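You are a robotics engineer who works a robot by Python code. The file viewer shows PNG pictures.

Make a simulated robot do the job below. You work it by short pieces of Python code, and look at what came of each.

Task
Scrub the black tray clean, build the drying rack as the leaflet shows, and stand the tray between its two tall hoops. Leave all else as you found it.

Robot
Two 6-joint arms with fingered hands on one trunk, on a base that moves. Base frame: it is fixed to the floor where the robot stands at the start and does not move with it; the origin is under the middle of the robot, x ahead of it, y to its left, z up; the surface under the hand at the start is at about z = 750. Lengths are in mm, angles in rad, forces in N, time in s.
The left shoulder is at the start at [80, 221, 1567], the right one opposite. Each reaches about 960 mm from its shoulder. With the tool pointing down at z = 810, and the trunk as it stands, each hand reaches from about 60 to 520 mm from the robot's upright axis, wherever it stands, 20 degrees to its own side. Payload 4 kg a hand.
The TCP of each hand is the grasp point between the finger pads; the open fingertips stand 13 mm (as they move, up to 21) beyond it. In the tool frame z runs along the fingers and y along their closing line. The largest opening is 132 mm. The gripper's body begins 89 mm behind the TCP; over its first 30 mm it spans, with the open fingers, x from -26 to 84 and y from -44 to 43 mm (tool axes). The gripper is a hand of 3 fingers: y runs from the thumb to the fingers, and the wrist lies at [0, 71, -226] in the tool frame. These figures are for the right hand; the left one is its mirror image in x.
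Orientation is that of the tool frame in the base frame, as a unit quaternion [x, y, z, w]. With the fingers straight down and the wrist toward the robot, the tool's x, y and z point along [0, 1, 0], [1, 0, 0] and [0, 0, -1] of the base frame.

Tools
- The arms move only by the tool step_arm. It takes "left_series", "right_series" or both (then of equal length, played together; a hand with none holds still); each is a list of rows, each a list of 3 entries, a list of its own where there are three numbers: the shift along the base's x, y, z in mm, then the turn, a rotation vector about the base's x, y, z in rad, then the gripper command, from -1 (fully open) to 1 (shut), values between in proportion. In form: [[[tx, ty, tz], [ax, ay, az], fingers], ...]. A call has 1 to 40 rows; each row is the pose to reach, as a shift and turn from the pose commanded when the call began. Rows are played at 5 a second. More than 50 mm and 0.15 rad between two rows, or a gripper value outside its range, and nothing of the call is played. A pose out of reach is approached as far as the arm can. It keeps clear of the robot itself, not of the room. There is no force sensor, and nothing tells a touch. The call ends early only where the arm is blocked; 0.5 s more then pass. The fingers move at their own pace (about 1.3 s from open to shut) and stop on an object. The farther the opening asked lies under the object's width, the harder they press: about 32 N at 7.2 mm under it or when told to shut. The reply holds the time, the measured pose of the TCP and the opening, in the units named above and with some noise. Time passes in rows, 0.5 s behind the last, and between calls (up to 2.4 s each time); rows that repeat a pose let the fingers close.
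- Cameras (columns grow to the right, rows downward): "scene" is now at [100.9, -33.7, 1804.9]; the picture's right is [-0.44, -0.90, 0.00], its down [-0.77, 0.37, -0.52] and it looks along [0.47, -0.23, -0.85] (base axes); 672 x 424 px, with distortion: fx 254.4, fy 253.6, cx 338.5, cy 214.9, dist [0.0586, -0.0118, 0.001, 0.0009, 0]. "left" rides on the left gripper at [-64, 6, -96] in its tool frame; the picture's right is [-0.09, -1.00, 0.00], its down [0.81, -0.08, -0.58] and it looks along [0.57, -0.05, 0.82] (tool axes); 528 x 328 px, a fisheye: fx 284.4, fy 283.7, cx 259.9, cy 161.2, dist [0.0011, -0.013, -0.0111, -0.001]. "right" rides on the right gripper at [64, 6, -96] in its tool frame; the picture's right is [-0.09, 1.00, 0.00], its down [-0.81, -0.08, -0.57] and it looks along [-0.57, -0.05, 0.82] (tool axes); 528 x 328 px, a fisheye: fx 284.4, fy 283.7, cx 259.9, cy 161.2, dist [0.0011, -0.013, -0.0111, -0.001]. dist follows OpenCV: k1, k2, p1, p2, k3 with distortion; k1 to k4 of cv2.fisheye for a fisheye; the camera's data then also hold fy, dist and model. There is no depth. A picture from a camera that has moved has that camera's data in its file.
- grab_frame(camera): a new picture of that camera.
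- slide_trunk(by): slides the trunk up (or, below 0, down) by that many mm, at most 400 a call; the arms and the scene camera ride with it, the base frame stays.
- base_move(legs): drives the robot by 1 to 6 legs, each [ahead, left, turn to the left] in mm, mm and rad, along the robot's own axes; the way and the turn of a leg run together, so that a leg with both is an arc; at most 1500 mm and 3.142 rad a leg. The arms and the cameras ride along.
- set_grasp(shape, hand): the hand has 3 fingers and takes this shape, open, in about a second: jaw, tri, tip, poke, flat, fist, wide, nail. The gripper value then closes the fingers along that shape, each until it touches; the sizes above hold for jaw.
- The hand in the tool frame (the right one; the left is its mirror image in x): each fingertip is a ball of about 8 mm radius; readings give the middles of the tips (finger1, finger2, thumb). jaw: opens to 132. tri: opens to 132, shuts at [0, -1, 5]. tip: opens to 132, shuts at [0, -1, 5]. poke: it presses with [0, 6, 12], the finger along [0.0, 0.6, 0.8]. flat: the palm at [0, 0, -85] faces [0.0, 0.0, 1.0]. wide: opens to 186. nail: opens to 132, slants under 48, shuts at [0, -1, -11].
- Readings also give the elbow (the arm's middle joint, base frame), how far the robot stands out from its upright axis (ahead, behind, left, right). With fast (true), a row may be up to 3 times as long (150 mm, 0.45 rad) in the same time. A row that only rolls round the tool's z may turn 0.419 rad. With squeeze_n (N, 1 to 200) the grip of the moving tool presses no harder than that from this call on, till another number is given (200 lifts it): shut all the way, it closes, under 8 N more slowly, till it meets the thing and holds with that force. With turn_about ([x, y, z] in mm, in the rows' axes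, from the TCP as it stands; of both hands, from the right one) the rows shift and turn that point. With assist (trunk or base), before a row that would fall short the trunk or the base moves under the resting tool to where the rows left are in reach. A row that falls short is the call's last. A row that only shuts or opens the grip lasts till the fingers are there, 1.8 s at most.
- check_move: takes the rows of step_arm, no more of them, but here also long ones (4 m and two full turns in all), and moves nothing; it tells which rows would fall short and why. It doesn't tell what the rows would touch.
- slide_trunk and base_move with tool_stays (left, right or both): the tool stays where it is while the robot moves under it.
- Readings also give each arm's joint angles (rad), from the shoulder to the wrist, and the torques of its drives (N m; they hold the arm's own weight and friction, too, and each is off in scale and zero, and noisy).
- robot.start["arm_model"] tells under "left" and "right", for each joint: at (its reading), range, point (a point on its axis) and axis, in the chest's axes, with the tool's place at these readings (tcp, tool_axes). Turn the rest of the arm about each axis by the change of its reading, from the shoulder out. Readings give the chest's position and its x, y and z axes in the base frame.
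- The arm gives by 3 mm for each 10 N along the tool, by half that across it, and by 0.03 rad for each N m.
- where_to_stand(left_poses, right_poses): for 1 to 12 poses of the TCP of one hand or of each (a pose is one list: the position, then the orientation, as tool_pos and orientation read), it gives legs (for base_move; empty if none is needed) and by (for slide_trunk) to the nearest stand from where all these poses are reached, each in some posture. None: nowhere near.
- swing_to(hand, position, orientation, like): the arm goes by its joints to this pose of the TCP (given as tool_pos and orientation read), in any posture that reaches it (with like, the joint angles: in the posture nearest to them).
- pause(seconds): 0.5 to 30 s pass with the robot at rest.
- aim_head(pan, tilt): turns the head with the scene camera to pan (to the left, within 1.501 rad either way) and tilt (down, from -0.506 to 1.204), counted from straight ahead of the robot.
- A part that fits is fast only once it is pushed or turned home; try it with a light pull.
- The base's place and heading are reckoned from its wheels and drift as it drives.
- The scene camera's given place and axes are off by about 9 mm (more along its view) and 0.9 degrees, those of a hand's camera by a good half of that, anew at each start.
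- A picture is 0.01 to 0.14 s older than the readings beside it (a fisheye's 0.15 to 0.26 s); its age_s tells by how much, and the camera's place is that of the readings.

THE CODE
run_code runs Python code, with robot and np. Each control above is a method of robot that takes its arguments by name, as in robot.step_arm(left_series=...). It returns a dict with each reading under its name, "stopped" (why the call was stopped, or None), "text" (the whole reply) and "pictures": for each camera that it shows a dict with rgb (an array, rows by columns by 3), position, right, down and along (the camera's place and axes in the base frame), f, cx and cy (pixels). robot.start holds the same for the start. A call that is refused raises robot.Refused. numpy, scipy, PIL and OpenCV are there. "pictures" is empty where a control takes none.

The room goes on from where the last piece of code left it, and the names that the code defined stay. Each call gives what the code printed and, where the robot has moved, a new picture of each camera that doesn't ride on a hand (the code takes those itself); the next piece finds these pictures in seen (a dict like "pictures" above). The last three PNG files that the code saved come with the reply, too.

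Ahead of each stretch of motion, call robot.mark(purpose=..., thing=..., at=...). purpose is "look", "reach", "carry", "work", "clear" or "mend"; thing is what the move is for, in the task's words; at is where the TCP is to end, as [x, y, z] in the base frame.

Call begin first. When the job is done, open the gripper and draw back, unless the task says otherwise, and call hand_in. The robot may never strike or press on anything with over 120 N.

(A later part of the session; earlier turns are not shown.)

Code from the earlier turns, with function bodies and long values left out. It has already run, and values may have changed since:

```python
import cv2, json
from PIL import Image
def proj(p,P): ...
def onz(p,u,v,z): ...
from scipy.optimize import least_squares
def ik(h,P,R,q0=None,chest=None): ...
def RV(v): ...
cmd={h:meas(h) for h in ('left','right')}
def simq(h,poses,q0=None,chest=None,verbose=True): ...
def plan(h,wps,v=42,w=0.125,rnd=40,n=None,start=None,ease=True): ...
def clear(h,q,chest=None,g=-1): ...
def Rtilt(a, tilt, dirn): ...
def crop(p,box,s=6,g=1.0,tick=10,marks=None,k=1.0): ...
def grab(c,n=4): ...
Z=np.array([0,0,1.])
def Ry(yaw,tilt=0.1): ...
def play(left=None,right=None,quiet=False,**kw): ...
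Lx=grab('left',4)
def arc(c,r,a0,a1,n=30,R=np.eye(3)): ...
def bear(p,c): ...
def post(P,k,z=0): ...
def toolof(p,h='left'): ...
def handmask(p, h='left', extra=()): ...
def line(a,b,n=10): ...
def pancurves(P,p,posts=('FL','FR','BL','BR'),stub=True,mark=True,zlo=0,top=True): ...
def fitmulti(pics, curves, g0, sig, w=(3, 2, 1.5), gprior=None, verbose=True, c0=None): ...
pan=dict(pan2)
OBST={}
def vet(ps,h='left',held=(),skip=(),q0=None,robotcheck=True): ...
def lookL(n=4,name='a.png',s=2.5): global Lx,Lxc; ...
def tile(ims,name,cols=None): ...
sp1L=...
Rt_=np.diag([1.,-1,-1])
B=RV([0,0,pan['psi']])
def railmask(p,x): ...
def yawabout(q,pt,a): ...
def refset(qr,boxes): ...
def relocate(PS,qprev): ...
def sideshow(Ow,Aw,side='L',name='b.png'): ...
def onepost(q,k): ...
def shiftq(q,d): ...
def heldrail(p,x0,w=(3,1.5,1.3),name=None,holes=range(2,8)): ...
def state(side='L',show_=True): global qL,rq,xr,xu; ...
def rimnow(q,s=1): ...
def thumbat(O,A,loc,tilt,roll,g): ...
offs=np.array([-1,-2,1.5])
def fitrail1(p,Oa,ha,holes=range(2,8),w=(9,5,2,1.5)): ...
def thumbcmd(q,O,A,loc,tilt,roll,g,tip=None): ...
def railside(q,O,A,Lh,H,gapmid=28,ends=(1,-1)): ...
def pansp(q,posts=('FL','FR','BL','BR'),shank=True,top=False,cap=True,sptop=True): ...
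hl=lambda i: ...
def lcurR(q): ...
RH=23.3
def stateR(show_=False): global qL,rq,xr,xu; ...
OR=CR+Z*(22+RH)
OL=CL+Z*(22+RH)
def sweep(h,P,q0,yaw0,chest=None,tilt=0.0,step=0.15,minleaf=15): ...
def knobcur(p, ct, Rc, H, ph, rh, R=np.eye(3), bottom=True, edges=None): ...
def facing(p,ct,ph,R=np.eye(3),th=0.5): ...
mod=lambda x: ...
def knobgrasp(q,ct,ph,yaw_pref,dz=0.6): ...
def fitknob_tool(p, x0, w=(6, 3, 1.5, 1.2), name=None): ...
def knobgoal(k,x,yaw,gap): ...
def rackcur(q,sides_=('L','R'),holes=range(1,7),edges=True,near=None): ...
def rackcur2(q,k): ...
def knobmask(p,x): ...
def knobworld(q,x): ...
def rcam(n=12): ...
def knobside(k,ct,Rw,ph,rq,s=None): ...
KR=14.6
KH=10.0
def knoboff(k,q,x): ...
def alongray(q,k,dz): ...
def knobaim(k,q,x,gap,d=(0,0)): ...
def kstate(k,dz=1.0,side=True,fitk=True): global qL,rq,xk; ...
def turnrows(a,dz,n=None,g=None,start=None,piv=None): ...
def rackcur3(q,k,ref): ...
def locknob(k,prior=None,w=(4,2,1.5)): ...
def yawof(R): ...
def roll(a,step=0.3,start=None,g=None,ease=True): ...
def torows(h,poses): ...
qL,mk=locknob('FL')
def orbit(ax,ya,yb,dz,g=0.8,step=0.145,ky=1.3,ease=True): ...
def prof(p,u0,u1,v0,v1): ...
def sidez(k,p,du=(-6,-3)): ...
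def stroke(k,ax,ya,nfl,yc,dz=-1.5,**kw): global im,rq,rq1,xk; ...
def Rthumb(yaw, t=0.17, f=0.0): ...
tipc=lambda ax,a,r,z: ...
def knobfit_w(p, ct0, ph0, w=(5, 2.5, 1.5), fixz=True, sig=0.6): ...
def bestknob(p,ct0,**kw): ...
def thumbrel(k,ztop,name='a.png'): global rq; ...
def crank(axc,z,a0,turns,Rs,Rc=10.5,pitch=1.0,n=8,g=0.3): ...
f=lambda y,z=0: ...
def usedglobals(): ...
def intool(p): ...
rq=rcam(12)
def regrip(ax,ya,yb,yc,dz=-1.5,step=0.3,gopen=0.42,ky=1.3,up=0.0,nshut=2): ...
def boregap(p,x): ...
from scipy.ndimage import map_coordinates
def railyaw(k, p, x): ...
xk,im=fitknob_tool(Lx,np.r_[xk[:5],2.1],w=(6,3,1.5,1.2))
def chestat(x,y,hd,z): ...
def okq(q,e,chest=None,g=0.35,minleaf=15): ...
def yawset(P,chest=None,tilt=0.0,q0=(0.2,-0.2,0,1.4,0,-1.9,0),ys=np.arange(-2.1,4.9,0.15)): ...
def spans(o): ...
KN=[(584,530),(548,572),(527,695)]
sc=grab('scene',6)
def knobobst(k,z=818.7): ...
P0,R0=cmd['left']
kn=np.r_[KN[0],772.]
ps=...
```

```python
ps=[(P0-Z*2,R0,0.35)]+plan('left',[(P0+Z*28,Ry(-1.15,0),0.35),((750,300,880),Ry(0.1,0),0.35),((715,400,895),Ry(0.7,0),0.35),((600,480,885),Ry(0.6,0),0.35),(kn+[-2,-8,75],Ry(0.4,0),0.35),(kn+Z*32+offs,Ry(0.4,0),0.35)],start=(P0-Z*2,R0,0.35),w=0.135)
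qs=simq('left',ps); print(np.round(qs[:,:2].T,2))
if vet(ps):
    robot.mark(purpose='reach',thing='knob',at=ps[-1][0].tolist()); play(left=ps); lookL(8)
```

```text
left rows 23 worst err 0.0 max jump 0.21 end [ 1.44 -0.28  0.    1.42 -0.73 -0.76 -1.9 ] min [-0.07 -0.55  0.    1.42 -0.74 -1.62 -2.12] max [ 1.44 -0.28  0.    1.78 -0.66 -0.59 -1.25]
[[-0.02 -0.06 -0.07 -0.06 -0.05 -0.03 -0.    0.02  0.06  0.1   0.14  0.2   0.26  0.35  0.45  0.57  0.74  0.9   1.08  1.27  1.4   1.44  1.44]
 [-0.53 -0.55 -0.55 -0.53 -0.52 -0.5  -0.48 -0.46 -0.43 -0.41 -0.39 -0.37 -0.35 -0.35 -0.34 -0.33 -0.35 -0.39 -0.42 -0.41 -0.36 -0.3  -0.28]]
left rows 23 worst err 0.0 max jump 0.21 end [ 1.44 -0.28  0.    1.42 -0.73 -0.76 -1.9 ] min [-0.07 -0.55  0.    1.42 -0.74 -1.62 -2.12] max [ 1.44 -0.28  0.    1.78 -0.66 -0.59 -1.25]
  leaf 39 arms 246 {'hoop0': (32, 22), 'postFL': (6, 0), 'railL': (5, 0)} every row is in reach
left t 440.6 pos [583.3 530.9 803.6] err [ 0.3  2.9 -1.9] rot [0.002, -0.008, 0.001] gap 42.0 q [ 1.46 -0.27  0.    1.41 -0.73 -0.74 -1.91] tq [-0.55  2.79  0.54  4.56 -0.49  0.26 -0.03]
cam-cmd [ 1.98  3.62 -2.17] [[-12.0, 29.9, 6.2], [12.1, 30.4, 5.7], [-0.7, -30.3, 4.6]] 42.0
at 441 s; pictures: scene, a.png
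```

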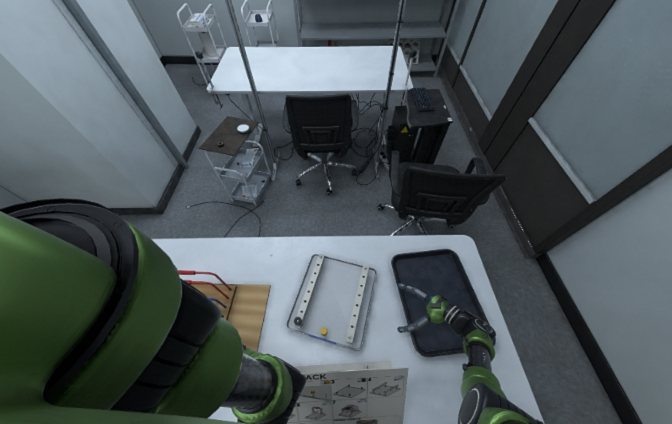

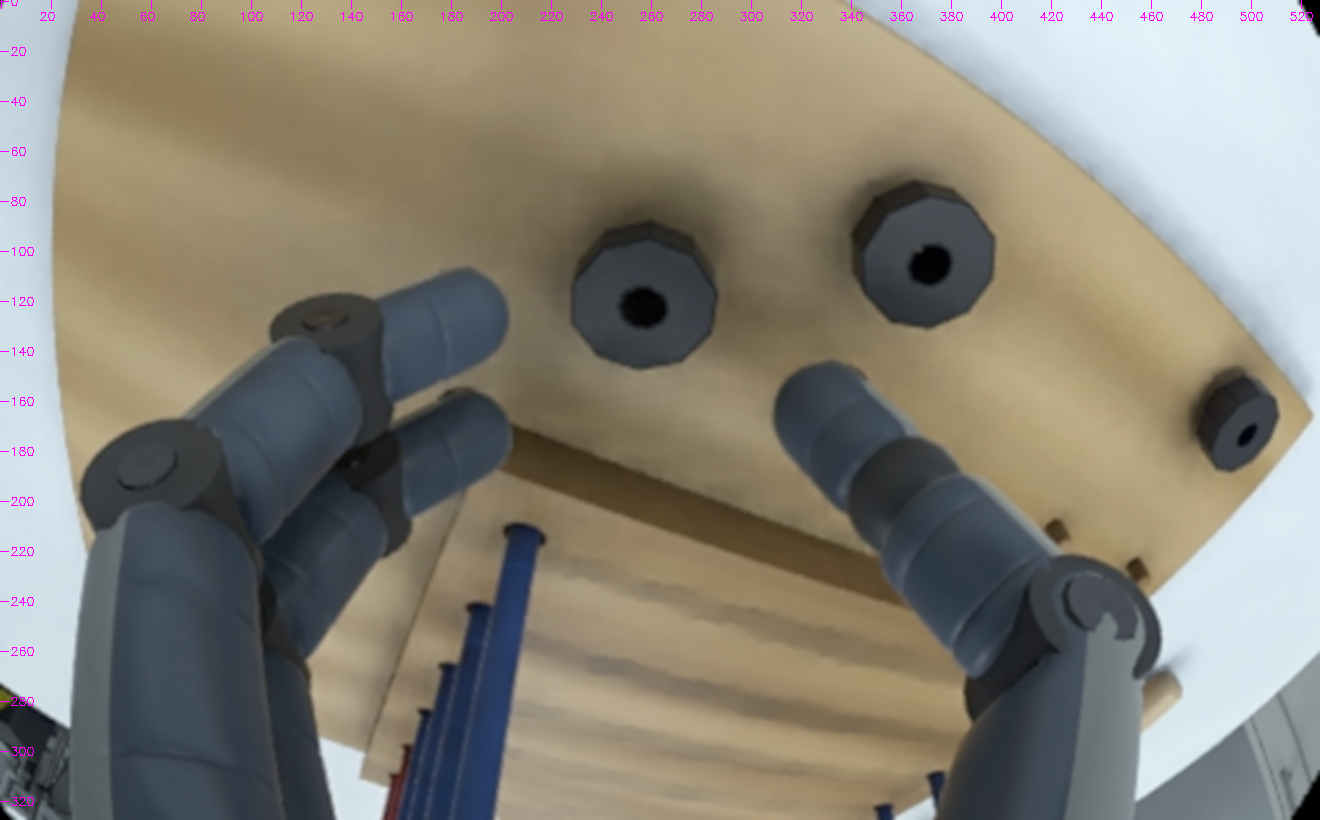

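```python
res=[];mks=[]
for uv in ((257,122),(371,105),(498,173)):
    c0=onz(Lxc,uv,772.5); c0=np.array(c0).ravel(); r_=bestknob(Lxc,c0,fixz=False); res.append(r_); mks+=list(r_[2]); print(np.round(r_[0],1),round(r_[1]%(np.pi/5),3),round(r_[3],2))
Lk2=Lxc; Image.fromarray(crop(Lxc,(210,55,528,205),6,.7,20,marks=mks)).save('a.png')
```

```text
Traceback (most recent call last):
  File "code288", line 3, in <module>
    c0=onz(Lxc,uv,772.5); c0=np.array(c0).ravel(); r_=bestknob(Lxc,c0,fixz=False); res.append(r_); mks+=list(r_[2]); print(np.round(r_[0],1),round(r_[1]%(np.pi/5),3),round(r_[3],2))
TypeError: onz() missing 1 required positional argument: 'z'
at 441 s; pictures: none, as the robot has not moved
```

```python
res=[];mks=[]
for uv in ((257,122),(371,105),(498,173)):
    c0=np.array(onz(Lxc,*uv,772.5)).ravel(); r_=bestknob(Lxc,c0,fixz=False); res.append(r_); mks+=list(r_[2]); print(np.round(r_[0],1),round(r_[1]%(np.pi/5),3),round(r_[3],2))
Lk2=Lxc; Image.fromarray(crop(Lxc,(210,55,528,205),6,.7,20,marks=mks)).save('a.png')
```

```text
[583.5 531.6 771.3] 0.416 0.39
[547.  575.7 772. ] 0.04 0.3
[528.3 691.9 778. ] 0.046 0.82
at 441 s; pictures: a.png
```

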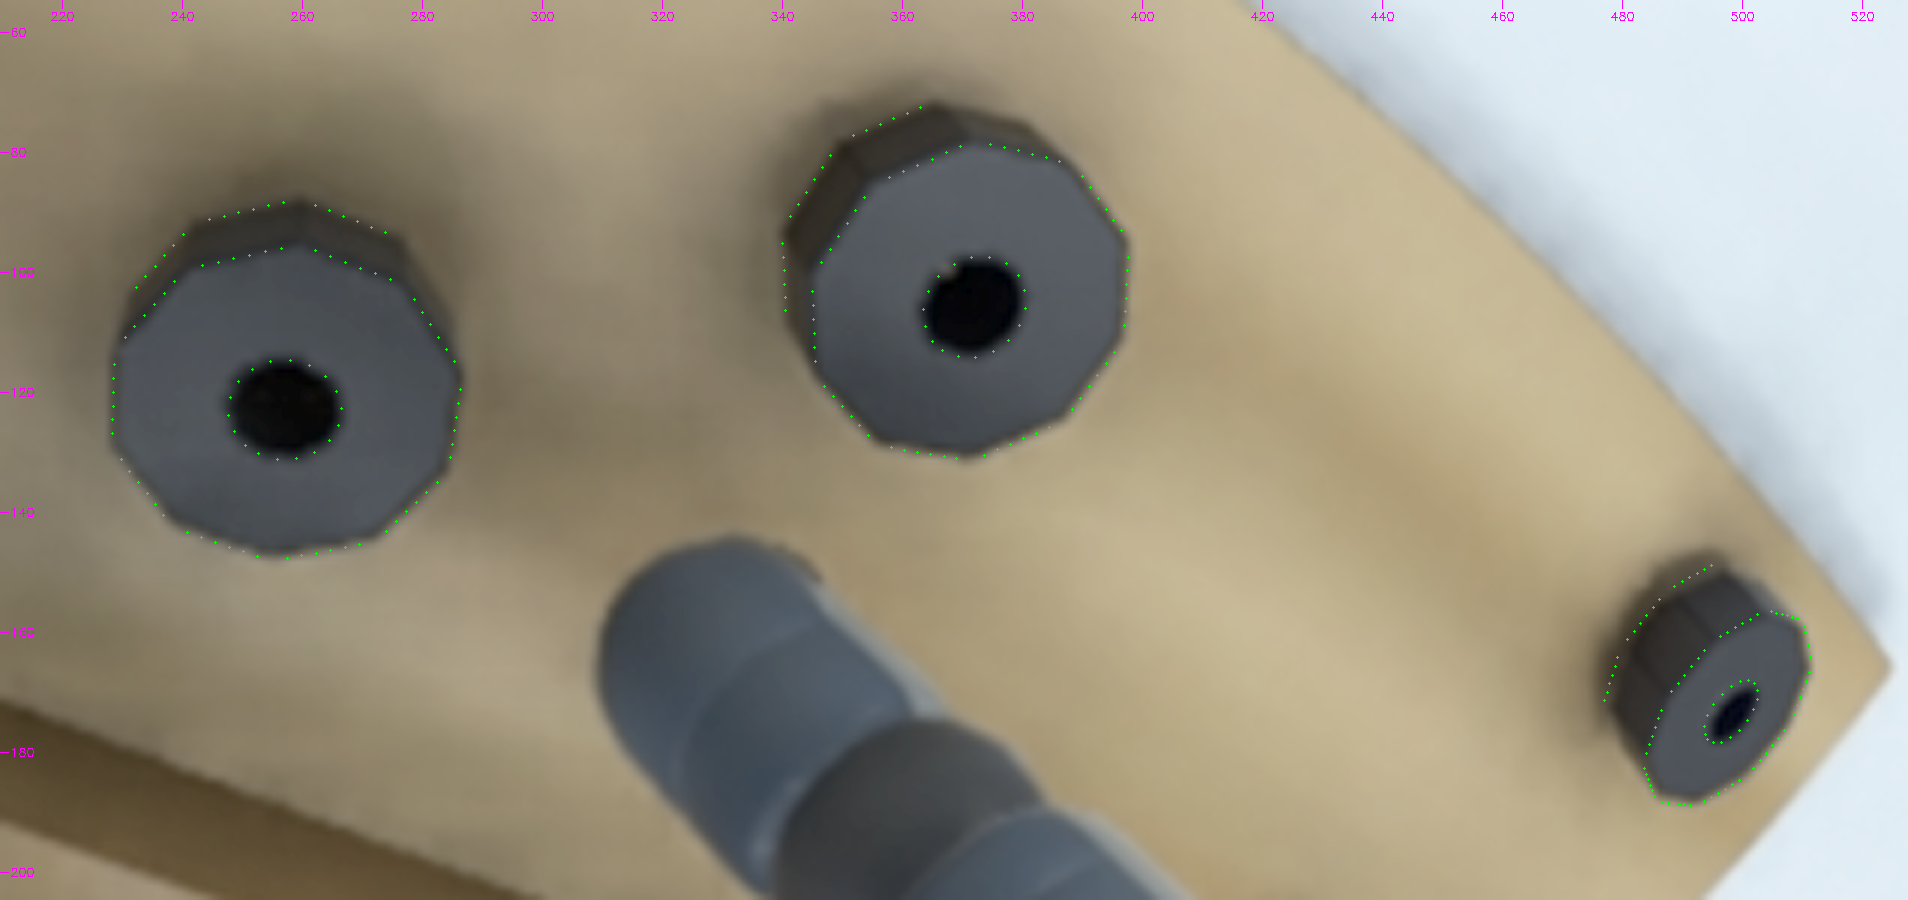

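```python
def pickknob(ct,ph,yaw_pref,dz=-0.9):
    global xk,im
    Pg,Rg,yaw=knobgrasp(Lxc,ct,ph,yaw_pref,dz); print(Pg,yaw)
    ps=plan('left',[(Pg+Z*16,Rg,0.35),(Pg,Rg,0.35)],v=13,rnd=5)+[(Pg,Rg,0.55),(Pg,Rg,0.8),(Pg,Rg,0.8)]
    if not vet(ps): return None
    robot.mark(purpose='reach',thing='knob',at=Pg.tolist()); play(left=ps,squeeze_n=10)
    lookL(8,name=None); xk,im=fitknob_tool(Lx,[0,1.3,dz,0,0,1.885],w=(6,3,1.5,1.2)); tile([im,crop(Lx,(130,20,400,300),3.4,.85,20)],'a.png',2); return yaw
r_=knobfit_w(Lxc,np.r_[res[0][0][:2],771.7],res[0][1]); print(r_[0],r_[1])
yk=pickknob(r_[0],r_[1],0.4)
```

```text
[583.36 531.53 771.61] 0.4136438518035107
[580.86 529.1  772.88] 0.4136438518035107
left rows 7 worst err 0.0 max jump 0.06 end [ 1.44 -0.22  0.    1.26 -0.82 -0.69 -1.78] min [ 1.44 -0.27  0.    1.26 -0.82 -0.74 -1.87] max [ 1.44 -0.22  0.    1.39 -0.75 -0.69 -1.78]
  leaf 38 arms 277 {'hoop0': (24, 3)} every row is in reach
left t 442.7 pos [582.2 532.5 772.7] err [ 1.34  3.4  -0.18] rot [0.003, -0.005, -0.003] gap 24.1 q [ 1.46 -0.21  0.    1.25 -0.82 -0.67 -1.79] tq [ 0.58  2.28  0.56  3.69 -0.45  0.04 -0.14]
cam-cmd [ 2.05  2.33 -1.16] [[-12.5, 19.9, 4.0], [12.0, 17.6, 3.8], [0.9, -18.0, 3.4]] 24.1
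knob in tool [1.12, 1.67, -0.55] [0.067, 0.007, 1.878] rms 0.34
at 443 s; pictures: scene, a.png
```

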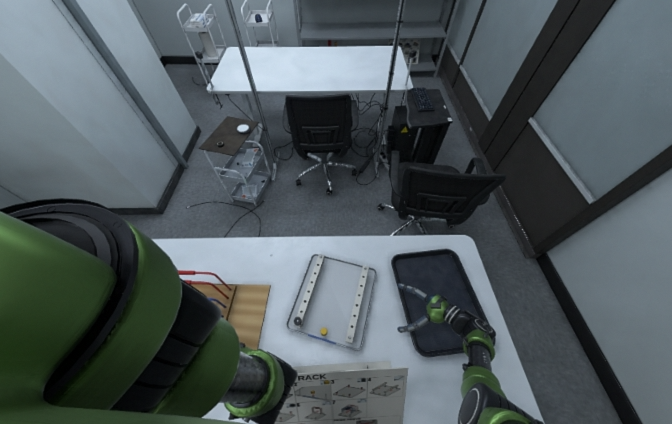

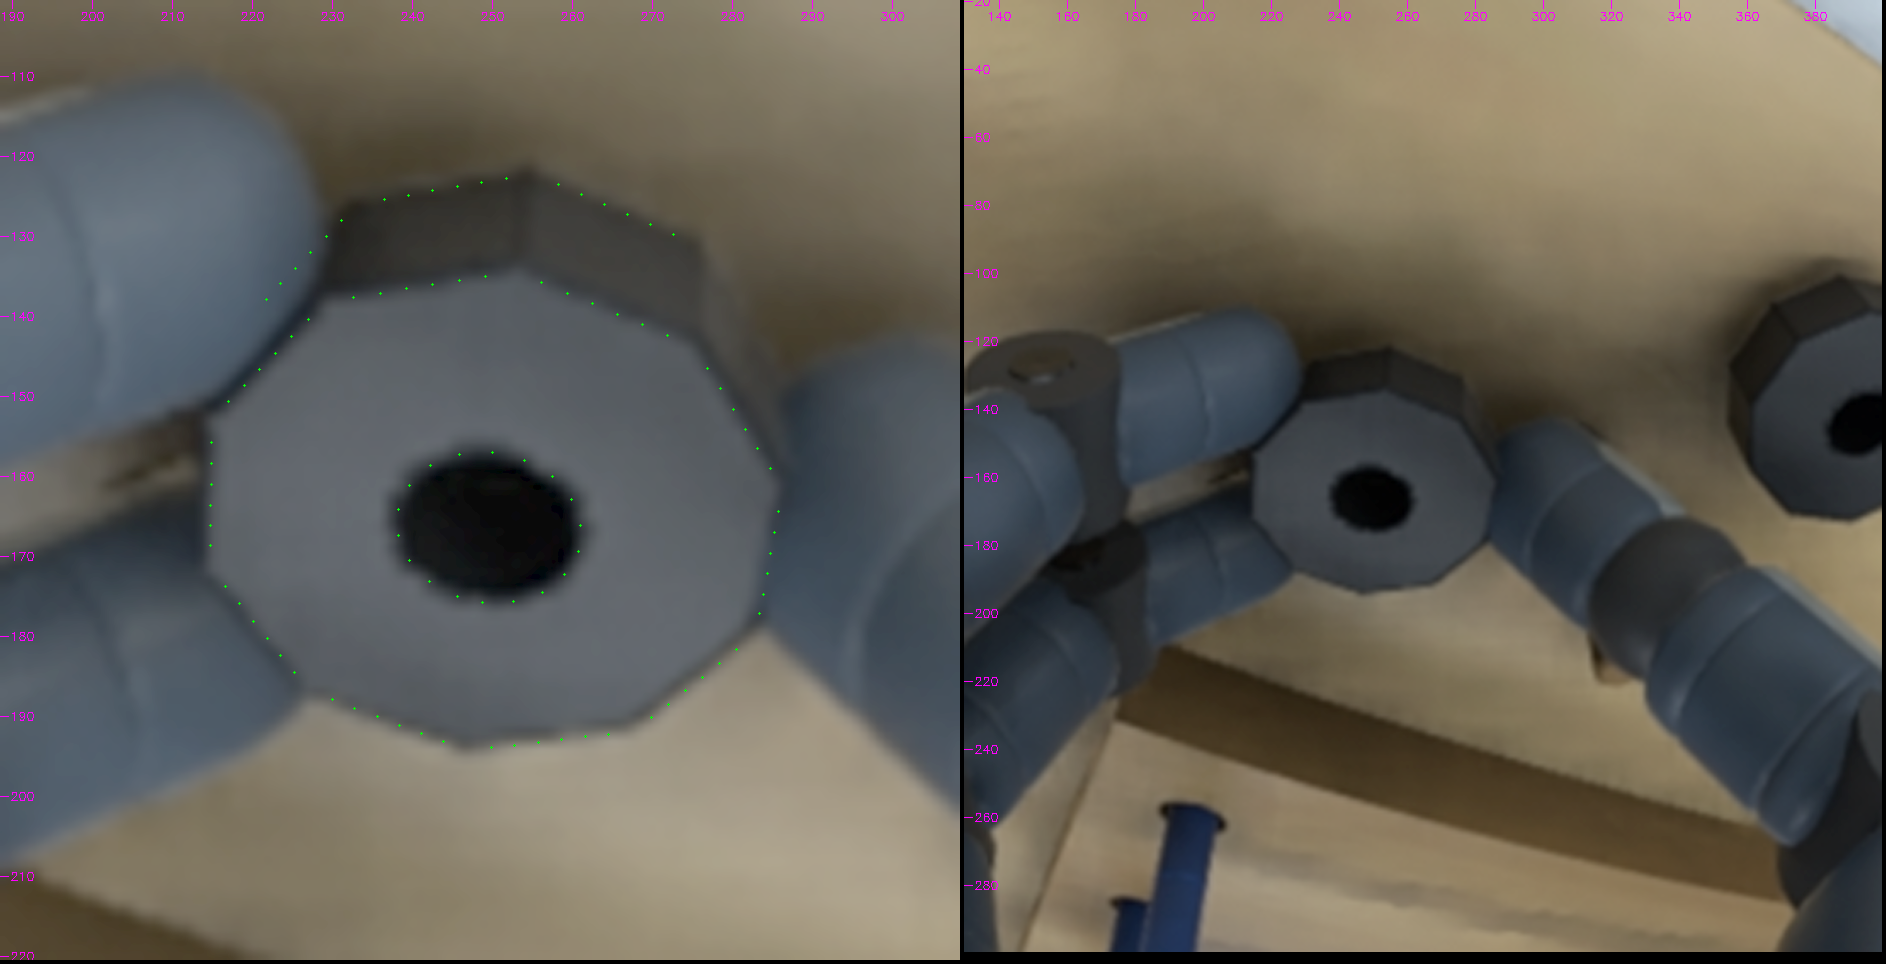

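```python
KT=15.0
def goalpose(k,yaw,gap):
    R=Ry(yaw,0); return post(pan,k,pan['h']+gap+KT)-R@np.array([0.3,1.3,-0.5])+offs,R
P0,R0=cmd['left']; Pg,Rg=goalpose('FR',3.3,14); held=[(np.array([0,1.3,0.]),np.array([0,1.3,10.]),15)]
ps=plan('left',[(P0+[-2,-6,70],R0,0.8),((600,480,885),Ry(0.6,0),0.8),((715,400,890),Ry(1.05,0),0.8),((745,260,872),Ry(1.9,0),0.8),((705,110,862),Ry(2.8,0),0.8),(Pg,Rg,0.8)],w=0.138)
if vet(ps):
    robot.mark(purpose='carry',thing='knob',at=Pg.tolist()); play(left=ps); lookL(10)
```

```text
left rows 24 worst err 14.1 max jump 0.24 end [-0.53 -0.39  0.    1.63  0.59 -0.74  2.18] min [-0.53 -0.41  0.    1.37 -0.76 -2.   -1.93] max [ 1.44 -0.22  0.    1.76  0.73 -0.74  2.18]
  leaf 45 arms 110 {'hoop0': (32, 0), 'postFR': (14, 22), 'railR': (29, 23)} left hand would fall short: row 10, 11, 12, 13, 14, 15, 16, 17 (row 10: joint 5 at its end (1 is at the shoulder); short by 12.0 mm and 0.07 rad; another posture of the arm reaches the last pose; with assist the robot looks for a
at 443 s; pictures: scene
```

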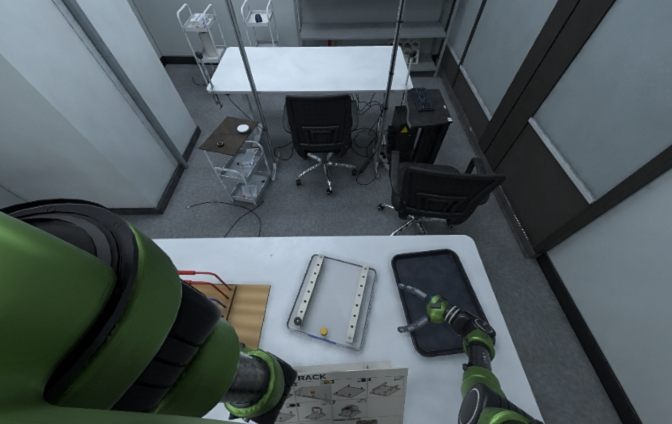

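```python
def Rf(yaw,t,dirn=0.0): return Rtilt(yaw-np.pi/2,t,dirn)
ps=plan('left',[(P0+[-2,-6,70],R0,0.8),((600,480,870),Rf(0.6,0.03),0.8),((700,400,865),Rf(1.05,0.13),0.8),((740,280,862),Rf(1.8,0.16),0.8),((715,120,858),Rf(2.7,0.08),0.8),(Pg,Rg,0.8)],w=0.138)
if vet(ps):
    robot.mark(purpose='carry',thing='knob',at=Pg.tolist()); play(left=ps); lookL(10)
```

```text
left rows 24 worst err 0.0 max jump 0.23 end [-0.53 -0.39  0.    1.63  0.59 -0.74  2.18] min [-0.53 -0.41  0.    1.37 -0.76 -1.89 -1.93] max [ 1.44 -0.26  0.    1.72  0.72 -0.74  2.18]
  leaf 45 arms 109 {'hoop0': (32, 0), 'postFL': (26, 13), 'postFR': (14, 22), 'railR': (29, 23)} every row is in reach
left t 448.1 pos [675.7  39.6 845.6] err [-0.85  2.79 -1.31] rot [0.003, 0.008, -0.0] gap 21.2 q [-0.52 -0.4   0.    1.63  0.6  -0.74  2.17] tq [-0.54  0.62  0.57  5.26  0.39  0.36 -0.04]
cam-cmd [ 1.23  3.07 -1.17] [[-11.8, 18.8, 5.7], [12.1, 17.9, 5.3], [0.2, -18.0, 3.1]] 21.2
at 448 s; pictures: scene, a.png
```

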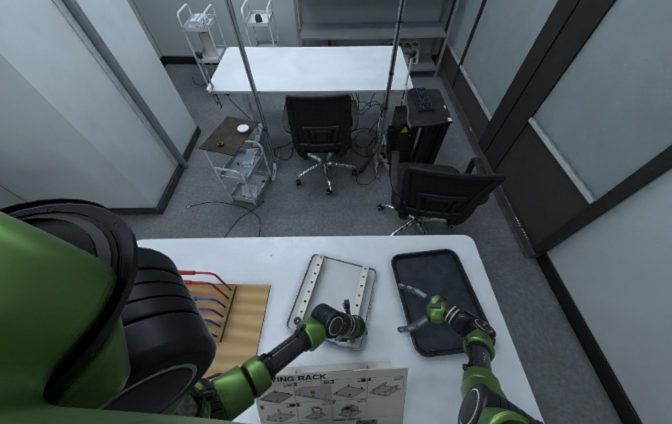

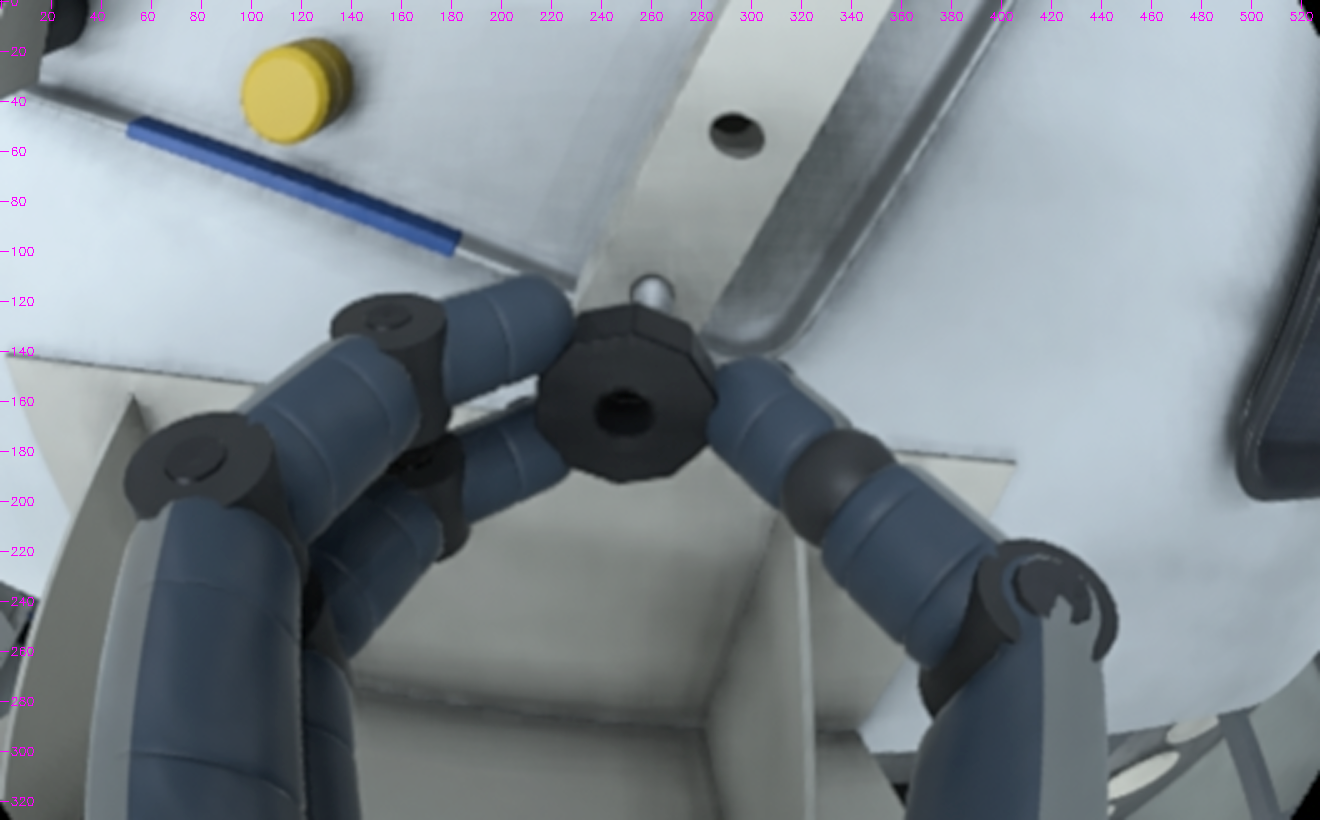

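```python
def rackcur4(q,k,ref):
    r=dict(q); r['position']=ref; O=OL if k[1]=='L' else OR; loc=B.T@(ref-O); o=rackcur(r); c=post(pan,k); zt=O[2]
    for sg in (1,-1):
        if sg*loc[1]<=21: o.append(line(O+B@[-150,sg*12.95,0],O+B@[150,sg*12.95,0],120))
    if abs(loc[1])>25: sg=np.sign(loc[1]); o.append(line(O+B@[-150,sg*12.95,-RH],O+B@[150,sg*12.95,-RH],60))
    b=bear(r,c); o.append(arc(np.r_[c[:2],zt],4.4,b-1.9,b+1.9,24))
    return o+pancurves(pan,r,posts=(),stub=False)
def kmask(p,x):
    m=cv2.erode(handmask(p).astype(np.uint8),np.ones((5,5),np.uint8)); pt=intool(p); Rf_=RV([x[3],x[4],0])@Rt_
    V=np.array([x[:3]+Rf_@[KR*np.cos(x[5]+i*np.pi/5),KR*np.sin(x[5]+i*np.pi/5),-z] for i in range(10) for z in (0,KH)])
    mk_=np.zeros_like(m); cv2.fillConvexPoly(mk_,cv2.convexHull(proj(pt,V).astype(np.int32)),1)
    return (m>0)|(cv2.dilate(mk_,np.ones((5,5),np.uint8))>0)
def kalign(k,w=(5,2.5,1.5),prior=None,sig=(1.5,0.006)):
    global xk,qL,rq,im
    xk,im=fitknob_tool(Lx,xk,w=(5,2.5,1.5,1.2)); p=prior or Lxc
    g_,cc,v=fitmulti([(p,kmask(Lx,xk))],lambda g,i,q:rackcur4(q,k,p['position']),[],sig,w=w); qL=v[0][0]; qL['cmd']=Lxc['cmd']; print('corr',np.round(cc[0][:3],2),np.round(cc[0][3:],4).tolist())
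    o=knoboff(k,qL,xk); rq=rcam(12); u,v_=proj(qL,post(pan,k,50))[0]
    tile([crop(qL,(u-100,v_-100,u+100,v_+90),4.8,.9,20,marks=v[0][1]),im]+knobside(k,*knobworld(qL,xk),xk[5],rq),'b.png',2); return o
o=kalign('FR')
```

```text
knob in tool [-0.27, 1.71, -1.43] [-0.002, 0.011, 1.859] rms 0.35
rms 0.88 n [123]
corr [-0.5  -0.46 -1.7 ] [0.0158, 0.0035, -0.005]
knob bottom - post top (fwd,left,up) [-1.03  2.97 13.62] up [0.024, -0.015, 1.0]
at 448 s; pictures: b.png
```

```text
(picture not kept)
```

```python
def nearcur(q,k,ref,rh=4.6):
    r=dict(q); r['position']=ref; O=OL if k[1]=='L' else OR; loc=B.T@(ref-O); o=rackcur(r,sides_=(k[1],),edges=False); c=post(pan,k); zt=O[2]
    x0=-150 if k[0]=='F' else -20
    for sg in (1,-1):
        if sg*loc[1]<=13 or sg*loc[1]>30: o.append(line(O+B@[x0,sg*12.95,0],O+B@[x0+170,sg*12.95,0],60))
        if sg*loc[1]>18: o.append(line(O+B@[x0,sg*12.95,-RH],O+B@[x0+170,sg*12.95,-RH],40))
    b=bear(r,c); o.append(arc(np.r_[c[:2],zt],rh,b-1.9,b+1.9,24)); return o
for sig in ((1.5,0.002),(1.5,0.006)):
    g_,cc,v=fitmulti([(Lxc,kmask(Lx,xk))],lambda g,i,q:nearcur(q,'FR',Lxc['position']),[],sig,w=(5,2.5,1.5)); q_=v[0][0]; q_['cmd']=Lxc['cmd']; print(np.round(cc[0],4).tolist()); knoboff('FR',q_,xk); knoboff('FR',q_,np.r_[xk[:3],0,0,0])
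    up=RV([xk[3],xk[4],0])@np.array([0,0,-1.]); print(np.round(B.T@toolof(q_)[1][:,2],4))
Image.fromarray(crop(q_,(200,0,380,150),8,.9,10,marks=v[0][1])).save('a.png'); print(Lxc['position'],B.T@(Lxc['position']-OR))
```

```text
rms 1.01 n [80]
[-1.3905, 1.3916, -3.047, 0.0009, -0.0008, -0.0008]
knob bottom - post top (fwd,left,up) [-1.43  2.93 12.16] up [0.017, -0.001, 1.0]
knob bottom - post top (fwd,left,up) [-1.27  2.95 12.16] up [0.006, -0.002, 1.0]
[-0.01  0.   -1.  ]
rms 1.0 n [80]
[-2.358, 0.0784, -2.8, 0.0104, -0.0079, -0.0015]
knob bottom - post top (fwd,left,up) [-1.61  2.6  11.85] up [0.012, -0.012, 1.0]
knob bottom - post top (fwd,left,up) [-1.44  2.63 11.85] up [0.001, -0.013, 1.0]
[-0.    0.01 -1.  ]
[741.91  53.36 936.05] [-76.26  25.52 132.35]
at 448 s; pictures: a.png
```

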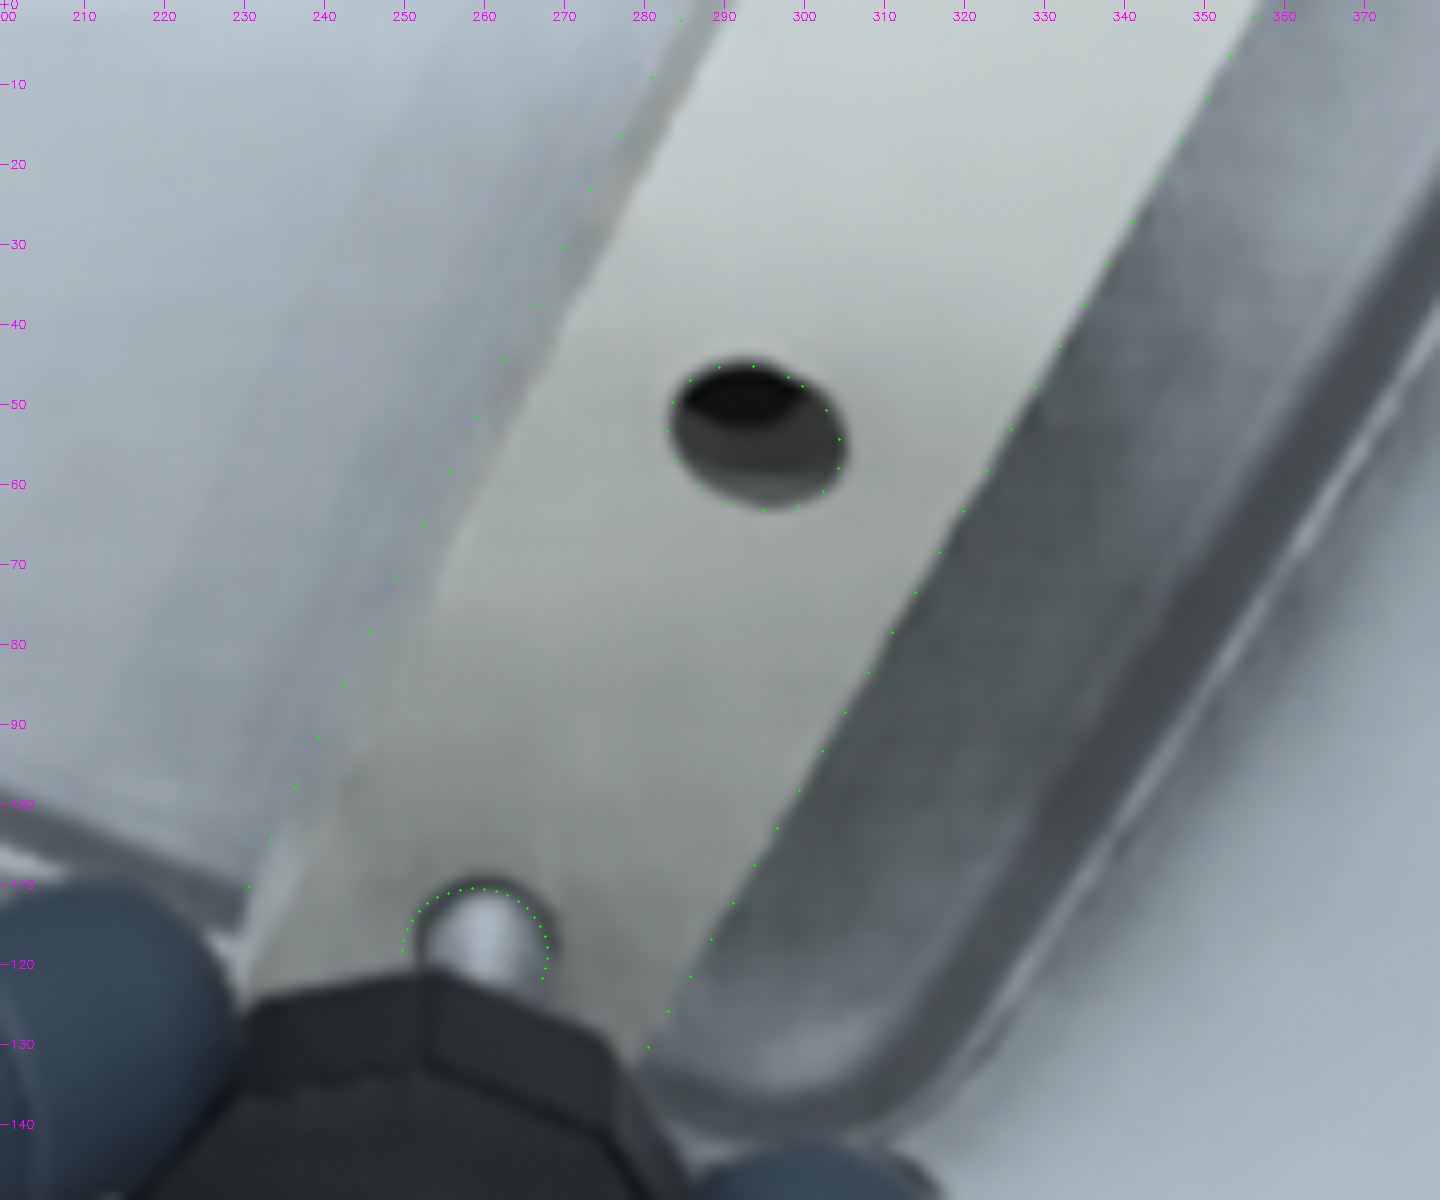

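```python
def kal2(k,bias=(0,0),z=None,sig=(1.5,0.002),prior=None):
    global xk,qL,rq,im
    xk,im=fitknob_tool(Lx,xk,w=(5,2.5,1.5,1.2)); p=prior or Lxc
    g_,cc,v=fitmulti([(p,kmask(Lx,xk))],lambda g,i,q:nearcur(q,k,p['position']),[],sig,w=(5,2.5,1.5)); qL=v[0][0]; qL['cmd']=Lxc['cmd']; print('corr',np.round(cc[0][:3],2),np.round(cc[0][3:],4).tolist())
    o=knoboff(k,qL,xk); o[:2]+=bias; print('with bias',np.round(o,2)); rq=rcam(12); u,v_=proj(qL,post(pan,k,50))[0]
    tile([crop(qL,(u-100,v_-110,u+100,v_+80),4.8,.9,20,marks=v[0][1]),im]+knobside(k,*knobworld(qL,xk),xk[5],rq),'b.png',2); return o
P0,R0=cmd['left']; dxy=B@np.array([1.3,-3.2,0])
ps=[(P0+dxy*0.7-Z*3,R0,0.8),(P0+dxy-Z*7,R0,0.8),(P0+dxy-Z*10,R0,0.8)]
robot.mark(purpose='carry',thing='knob',at=ps[-1][0].tolist()); play(left=ps); lookL(10,name=None); o=kal2('FR',(-0.1,0.5))
```

```text
left t 449.2 pos [677.1  35.2 835.5] err [-0.12  1.78 -1.41] rot [0.001, 0.008, -0.0] gap 21.2 q [-0.53 -0.38  0.    1.58  0.61 -0.71  2.15] tq [-0.35  1.52  0.62  4.78  0.37  0.37 -0.08]
cam-cmd [ 1.45  2.07 -2.93] [[-11.8, 18.8, 5.7], [12.1, 17.9, 5.3], [0.2, -18.0, 3.1]] 21.2
knob in tool [-0.12, 1.88, -0.93] [0.031, 0.043, 1.88] rms 0.35
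rms 2.77 n [72]
corr [-0.88 -1.54  5.13] [0.0299, -0.0008, -0.0005]
knob bottom - post top (fwd,left,up) [ 0.26 -1.58  7.8 ] up [0.043, 0.014, 0.999]
with bias [ 0.16 -1.08  7.8 ]
at 449 s; pictures: scene, b.png
```

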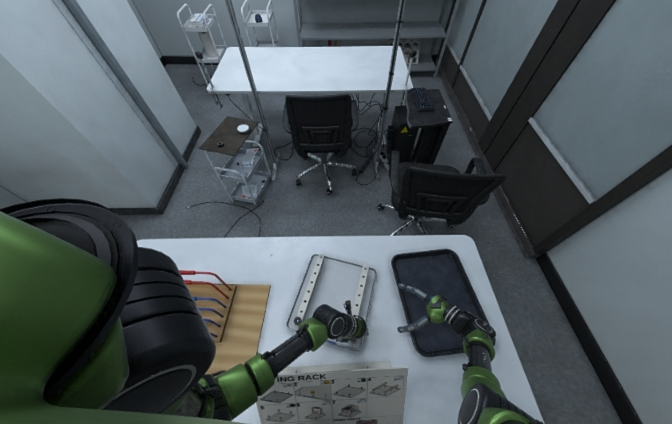

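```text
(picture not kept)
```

```python
def ringfit(k,gap,x,uv0,rh=4.6,w=(3,1.5)):
    # centre of the rail's end hole, with the height taken from the side view; result: knob bottom - post, in rack axes
    P_,T_t=toolof(Lxc); ct=P_+T_t@x[:3]; zt=ct[2]-KT-gap-13.2; c=np.array(onz(Lxc,*uv0,zt)).ravel(); m=kmask(Lx,x); b=bear(Lxc,c)
    for ww in w:
        C=arc(c,rh,b-2.2,b+2.2,50); uv=proj(Lxc,C); t=np.gradient(uv,axis=0); t/=np.linalg.norm(t,axis=1)[:,None]; n=np.c_[t[:,1],-t[:,0]]; ok=~m[uv[:,1].astype(int),uv[:,0].astype(int)]
        im_=Lx['rgb'].astype(float).mean(2); s=np.linspace(-ww,ww,25); pr=map_coordinates(im_,[uv[:,1,None]+n[:,1,None]*s,uv[:,0,None]+n[:,0,None]*s],order=3); e=uv+n*s[pr.argmin(1)][:,None]
        s_=least_squares(lambda d:((proj(Lxc,C+np.r_[d,0])-e)*n).sum(1)[ok],[0,0],loss='soft_l1',f_scale=.3); c=c+np.r_[s_.x,0]
    o=B.T@(ct-c); print('ring',np.round(proj(Lxc,c)[0],1),int(ok.sum()),'knob - post (fwd,left)',np.round(o[:2],2)); return o[:2],proj(Lxc,arc(c,rh,b-2.2,b+2.2,30))
o,mk=ringfit('FR',2.7,np.array([-0.2,1.8,-1.1]+list(xk[3:])),(249.6,123),rh=4.3)
Image.fromarray(crop(Lx,(225,100,275,140),24,.9,5,marks=mk)).save('a.png')
```

```text
ring [250.  124.1] 19 knob - post (fwd,left) [-0.92 -1.42]
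at 449 s; pictures: a.png
```

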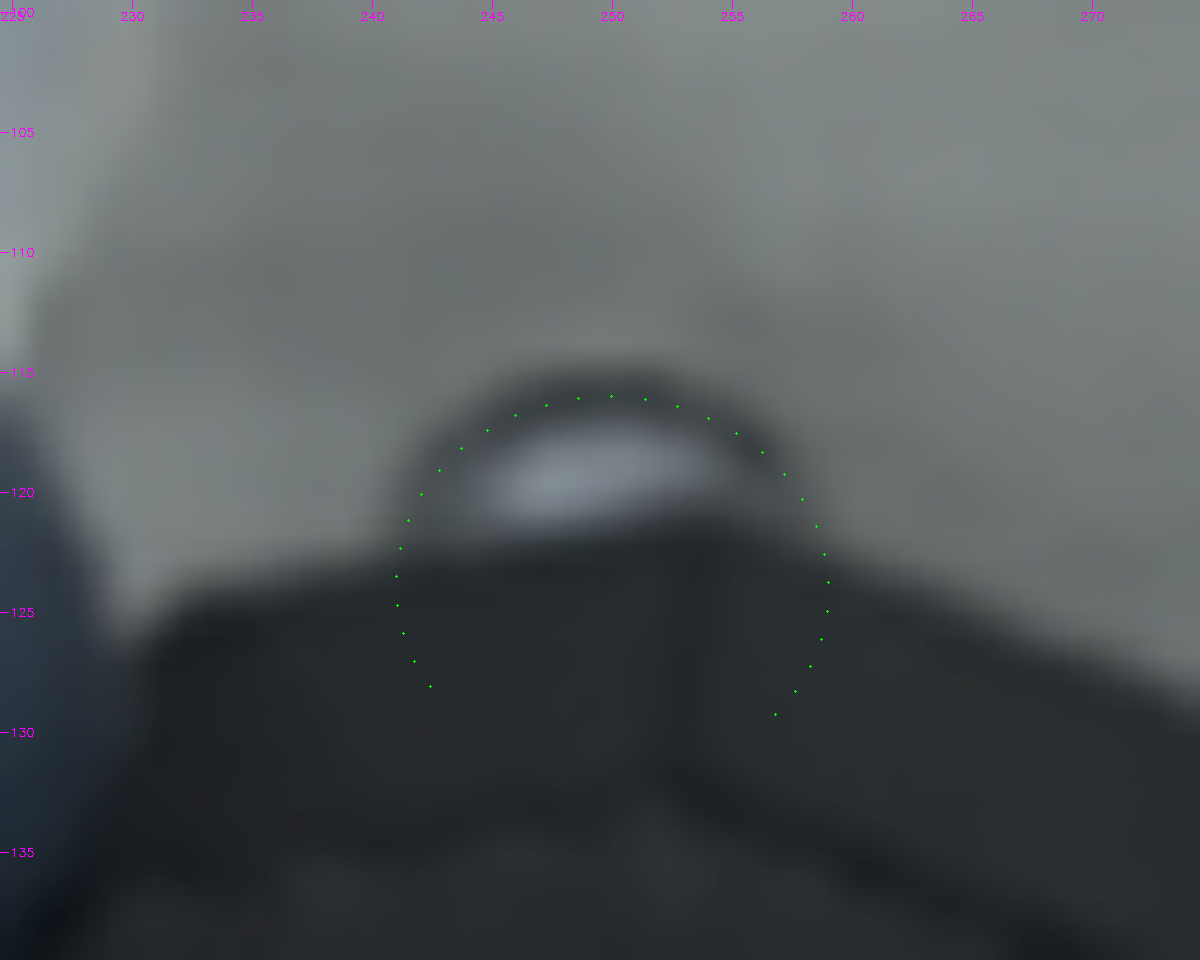

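```python
P0,R0=cmd['left']; d_=np.array([1.7,1.9,-1.0])
robot.mark(purpose='carry',thing='knob',at=(P0+d_).tolist()); play(left=[(P0+d_,R0,0.8)]); lookL(10,name=None)
xq=np.array([-0.2,1.8,-1.1]+list(xk[3:])); o,mk=ringfit('FR',1.7,xq,(252,124.5),rh=4.3); rq=rcam(12)
tile([crop(Lx,(225,100,285,150),16,.9,5,marks=mk),crop(rq,(335,45,385,95),16,.7,5)],'a.png',2)
```

```text
left t 449.9 pos [677.2  37.  833.6] err [-1.72  1.68 -2.31] rot [0.001, 0.008, -0.0] gap 21.2 q [-0.52 -0.38  0.    1.58  0.62 -0.72  2.13] tq [ 0.19  1.42  0.62  4.82  0.38  0.25 -0.07]
cam-cmd [ 1.11  1.81 -3.44] [[-11.8, 18.8, 5.7], [12.1, 17.9, 5.3], [0.2, -18.0, 3.1]] 21.2
ring [252.2 127.6] 0 knob - post (fwd,left) [-0.18  0.12]
at 450 s; pictures: scene, a.png
```

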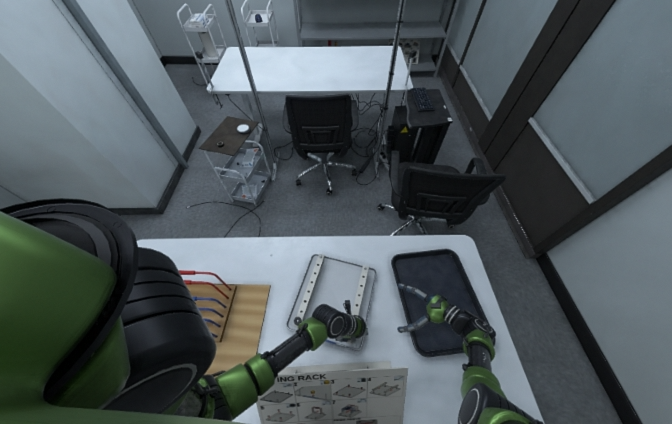

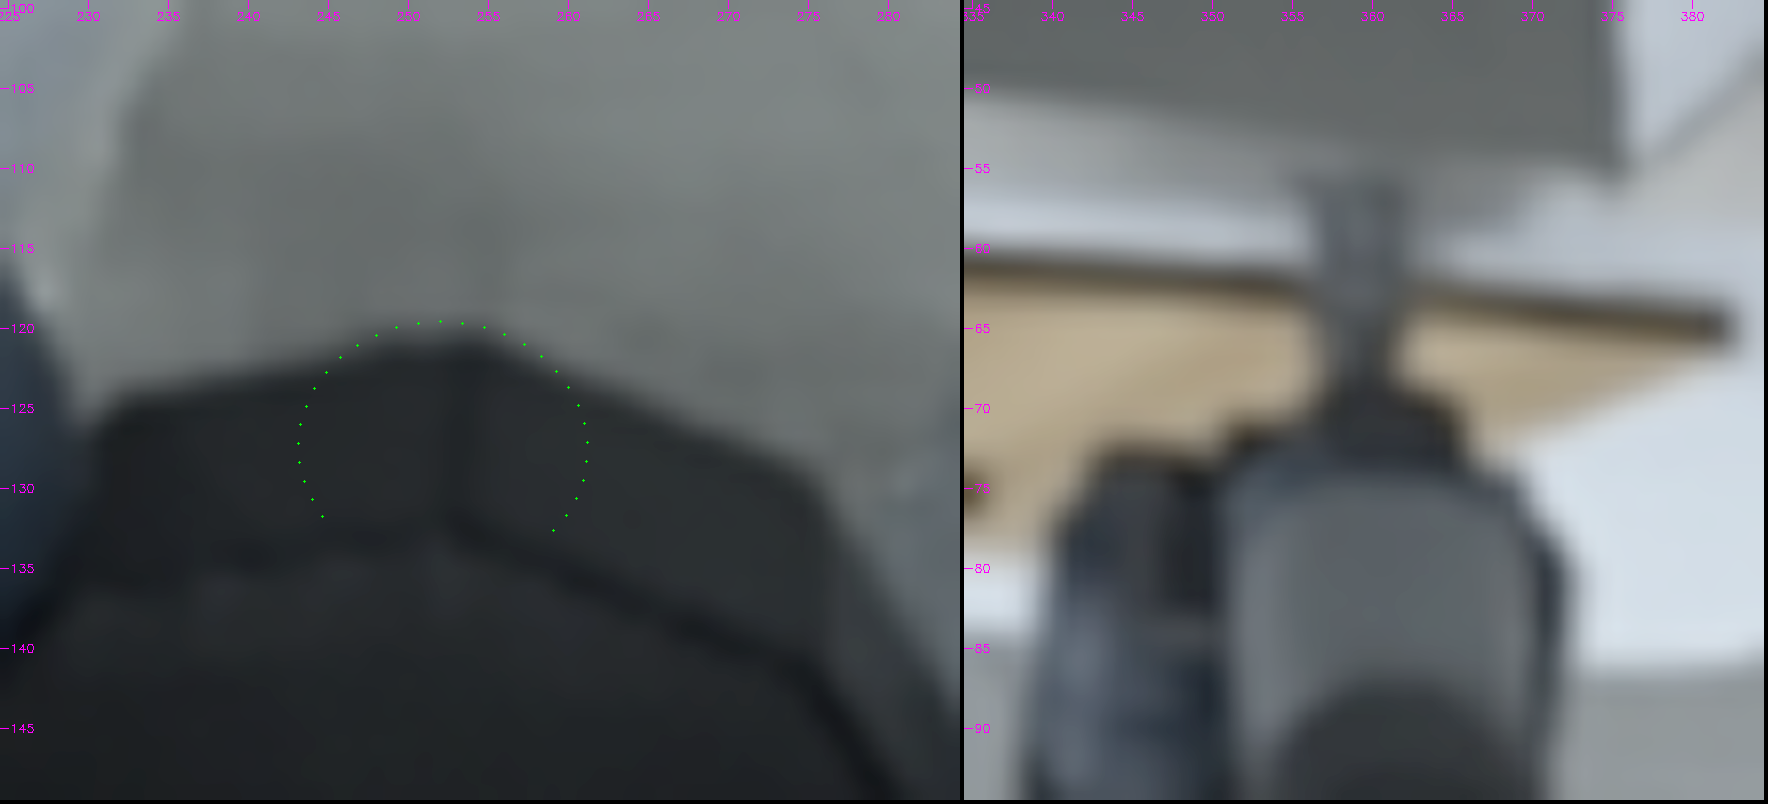

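```python
P0,R0=cmd['left']; ps=[(P0+np.array([-0.2,0.2,0])-Z*z,R0,0.8) for z in (1.5,3,5,7.5,10)]
robot.mark(purpose='carry',thing='knob',at=ps[-1][0].tolist()); play(left=ps); lookL(10,name=None); xk,im=fitknob_tool(Lx,xk,w=(5,2.5,1.5,1.2)); rq=rcam(12)
tile([im,crop(rq,(335,45,385,95),18,.7,5)],'a.png',2)
```

```text
left t 451.4 pos [678.9  36.9 827.7] err [0.18 1.38 1.79] rot [0.001, 0.008, -0.0] gap 21.6 q [-0.51 -0.36  0.    1.55  0.64 -0.7   2.12] tq [-0.97 -0.22  0.59  2.58  0.2   0.06  0.03]
cam-cmd [2.07 2.15 2.23] [[-11.8, 18.8, 5.7], [12.2, 16.6, 4.2], [-0.4, -16.3, 2.8]] 21.6
knob in tool [-1.43, 1.48, -3.22] [-0.053, 0.128, 1.855] rms 0.27
at 451 s; pictures: scene, a.png
```

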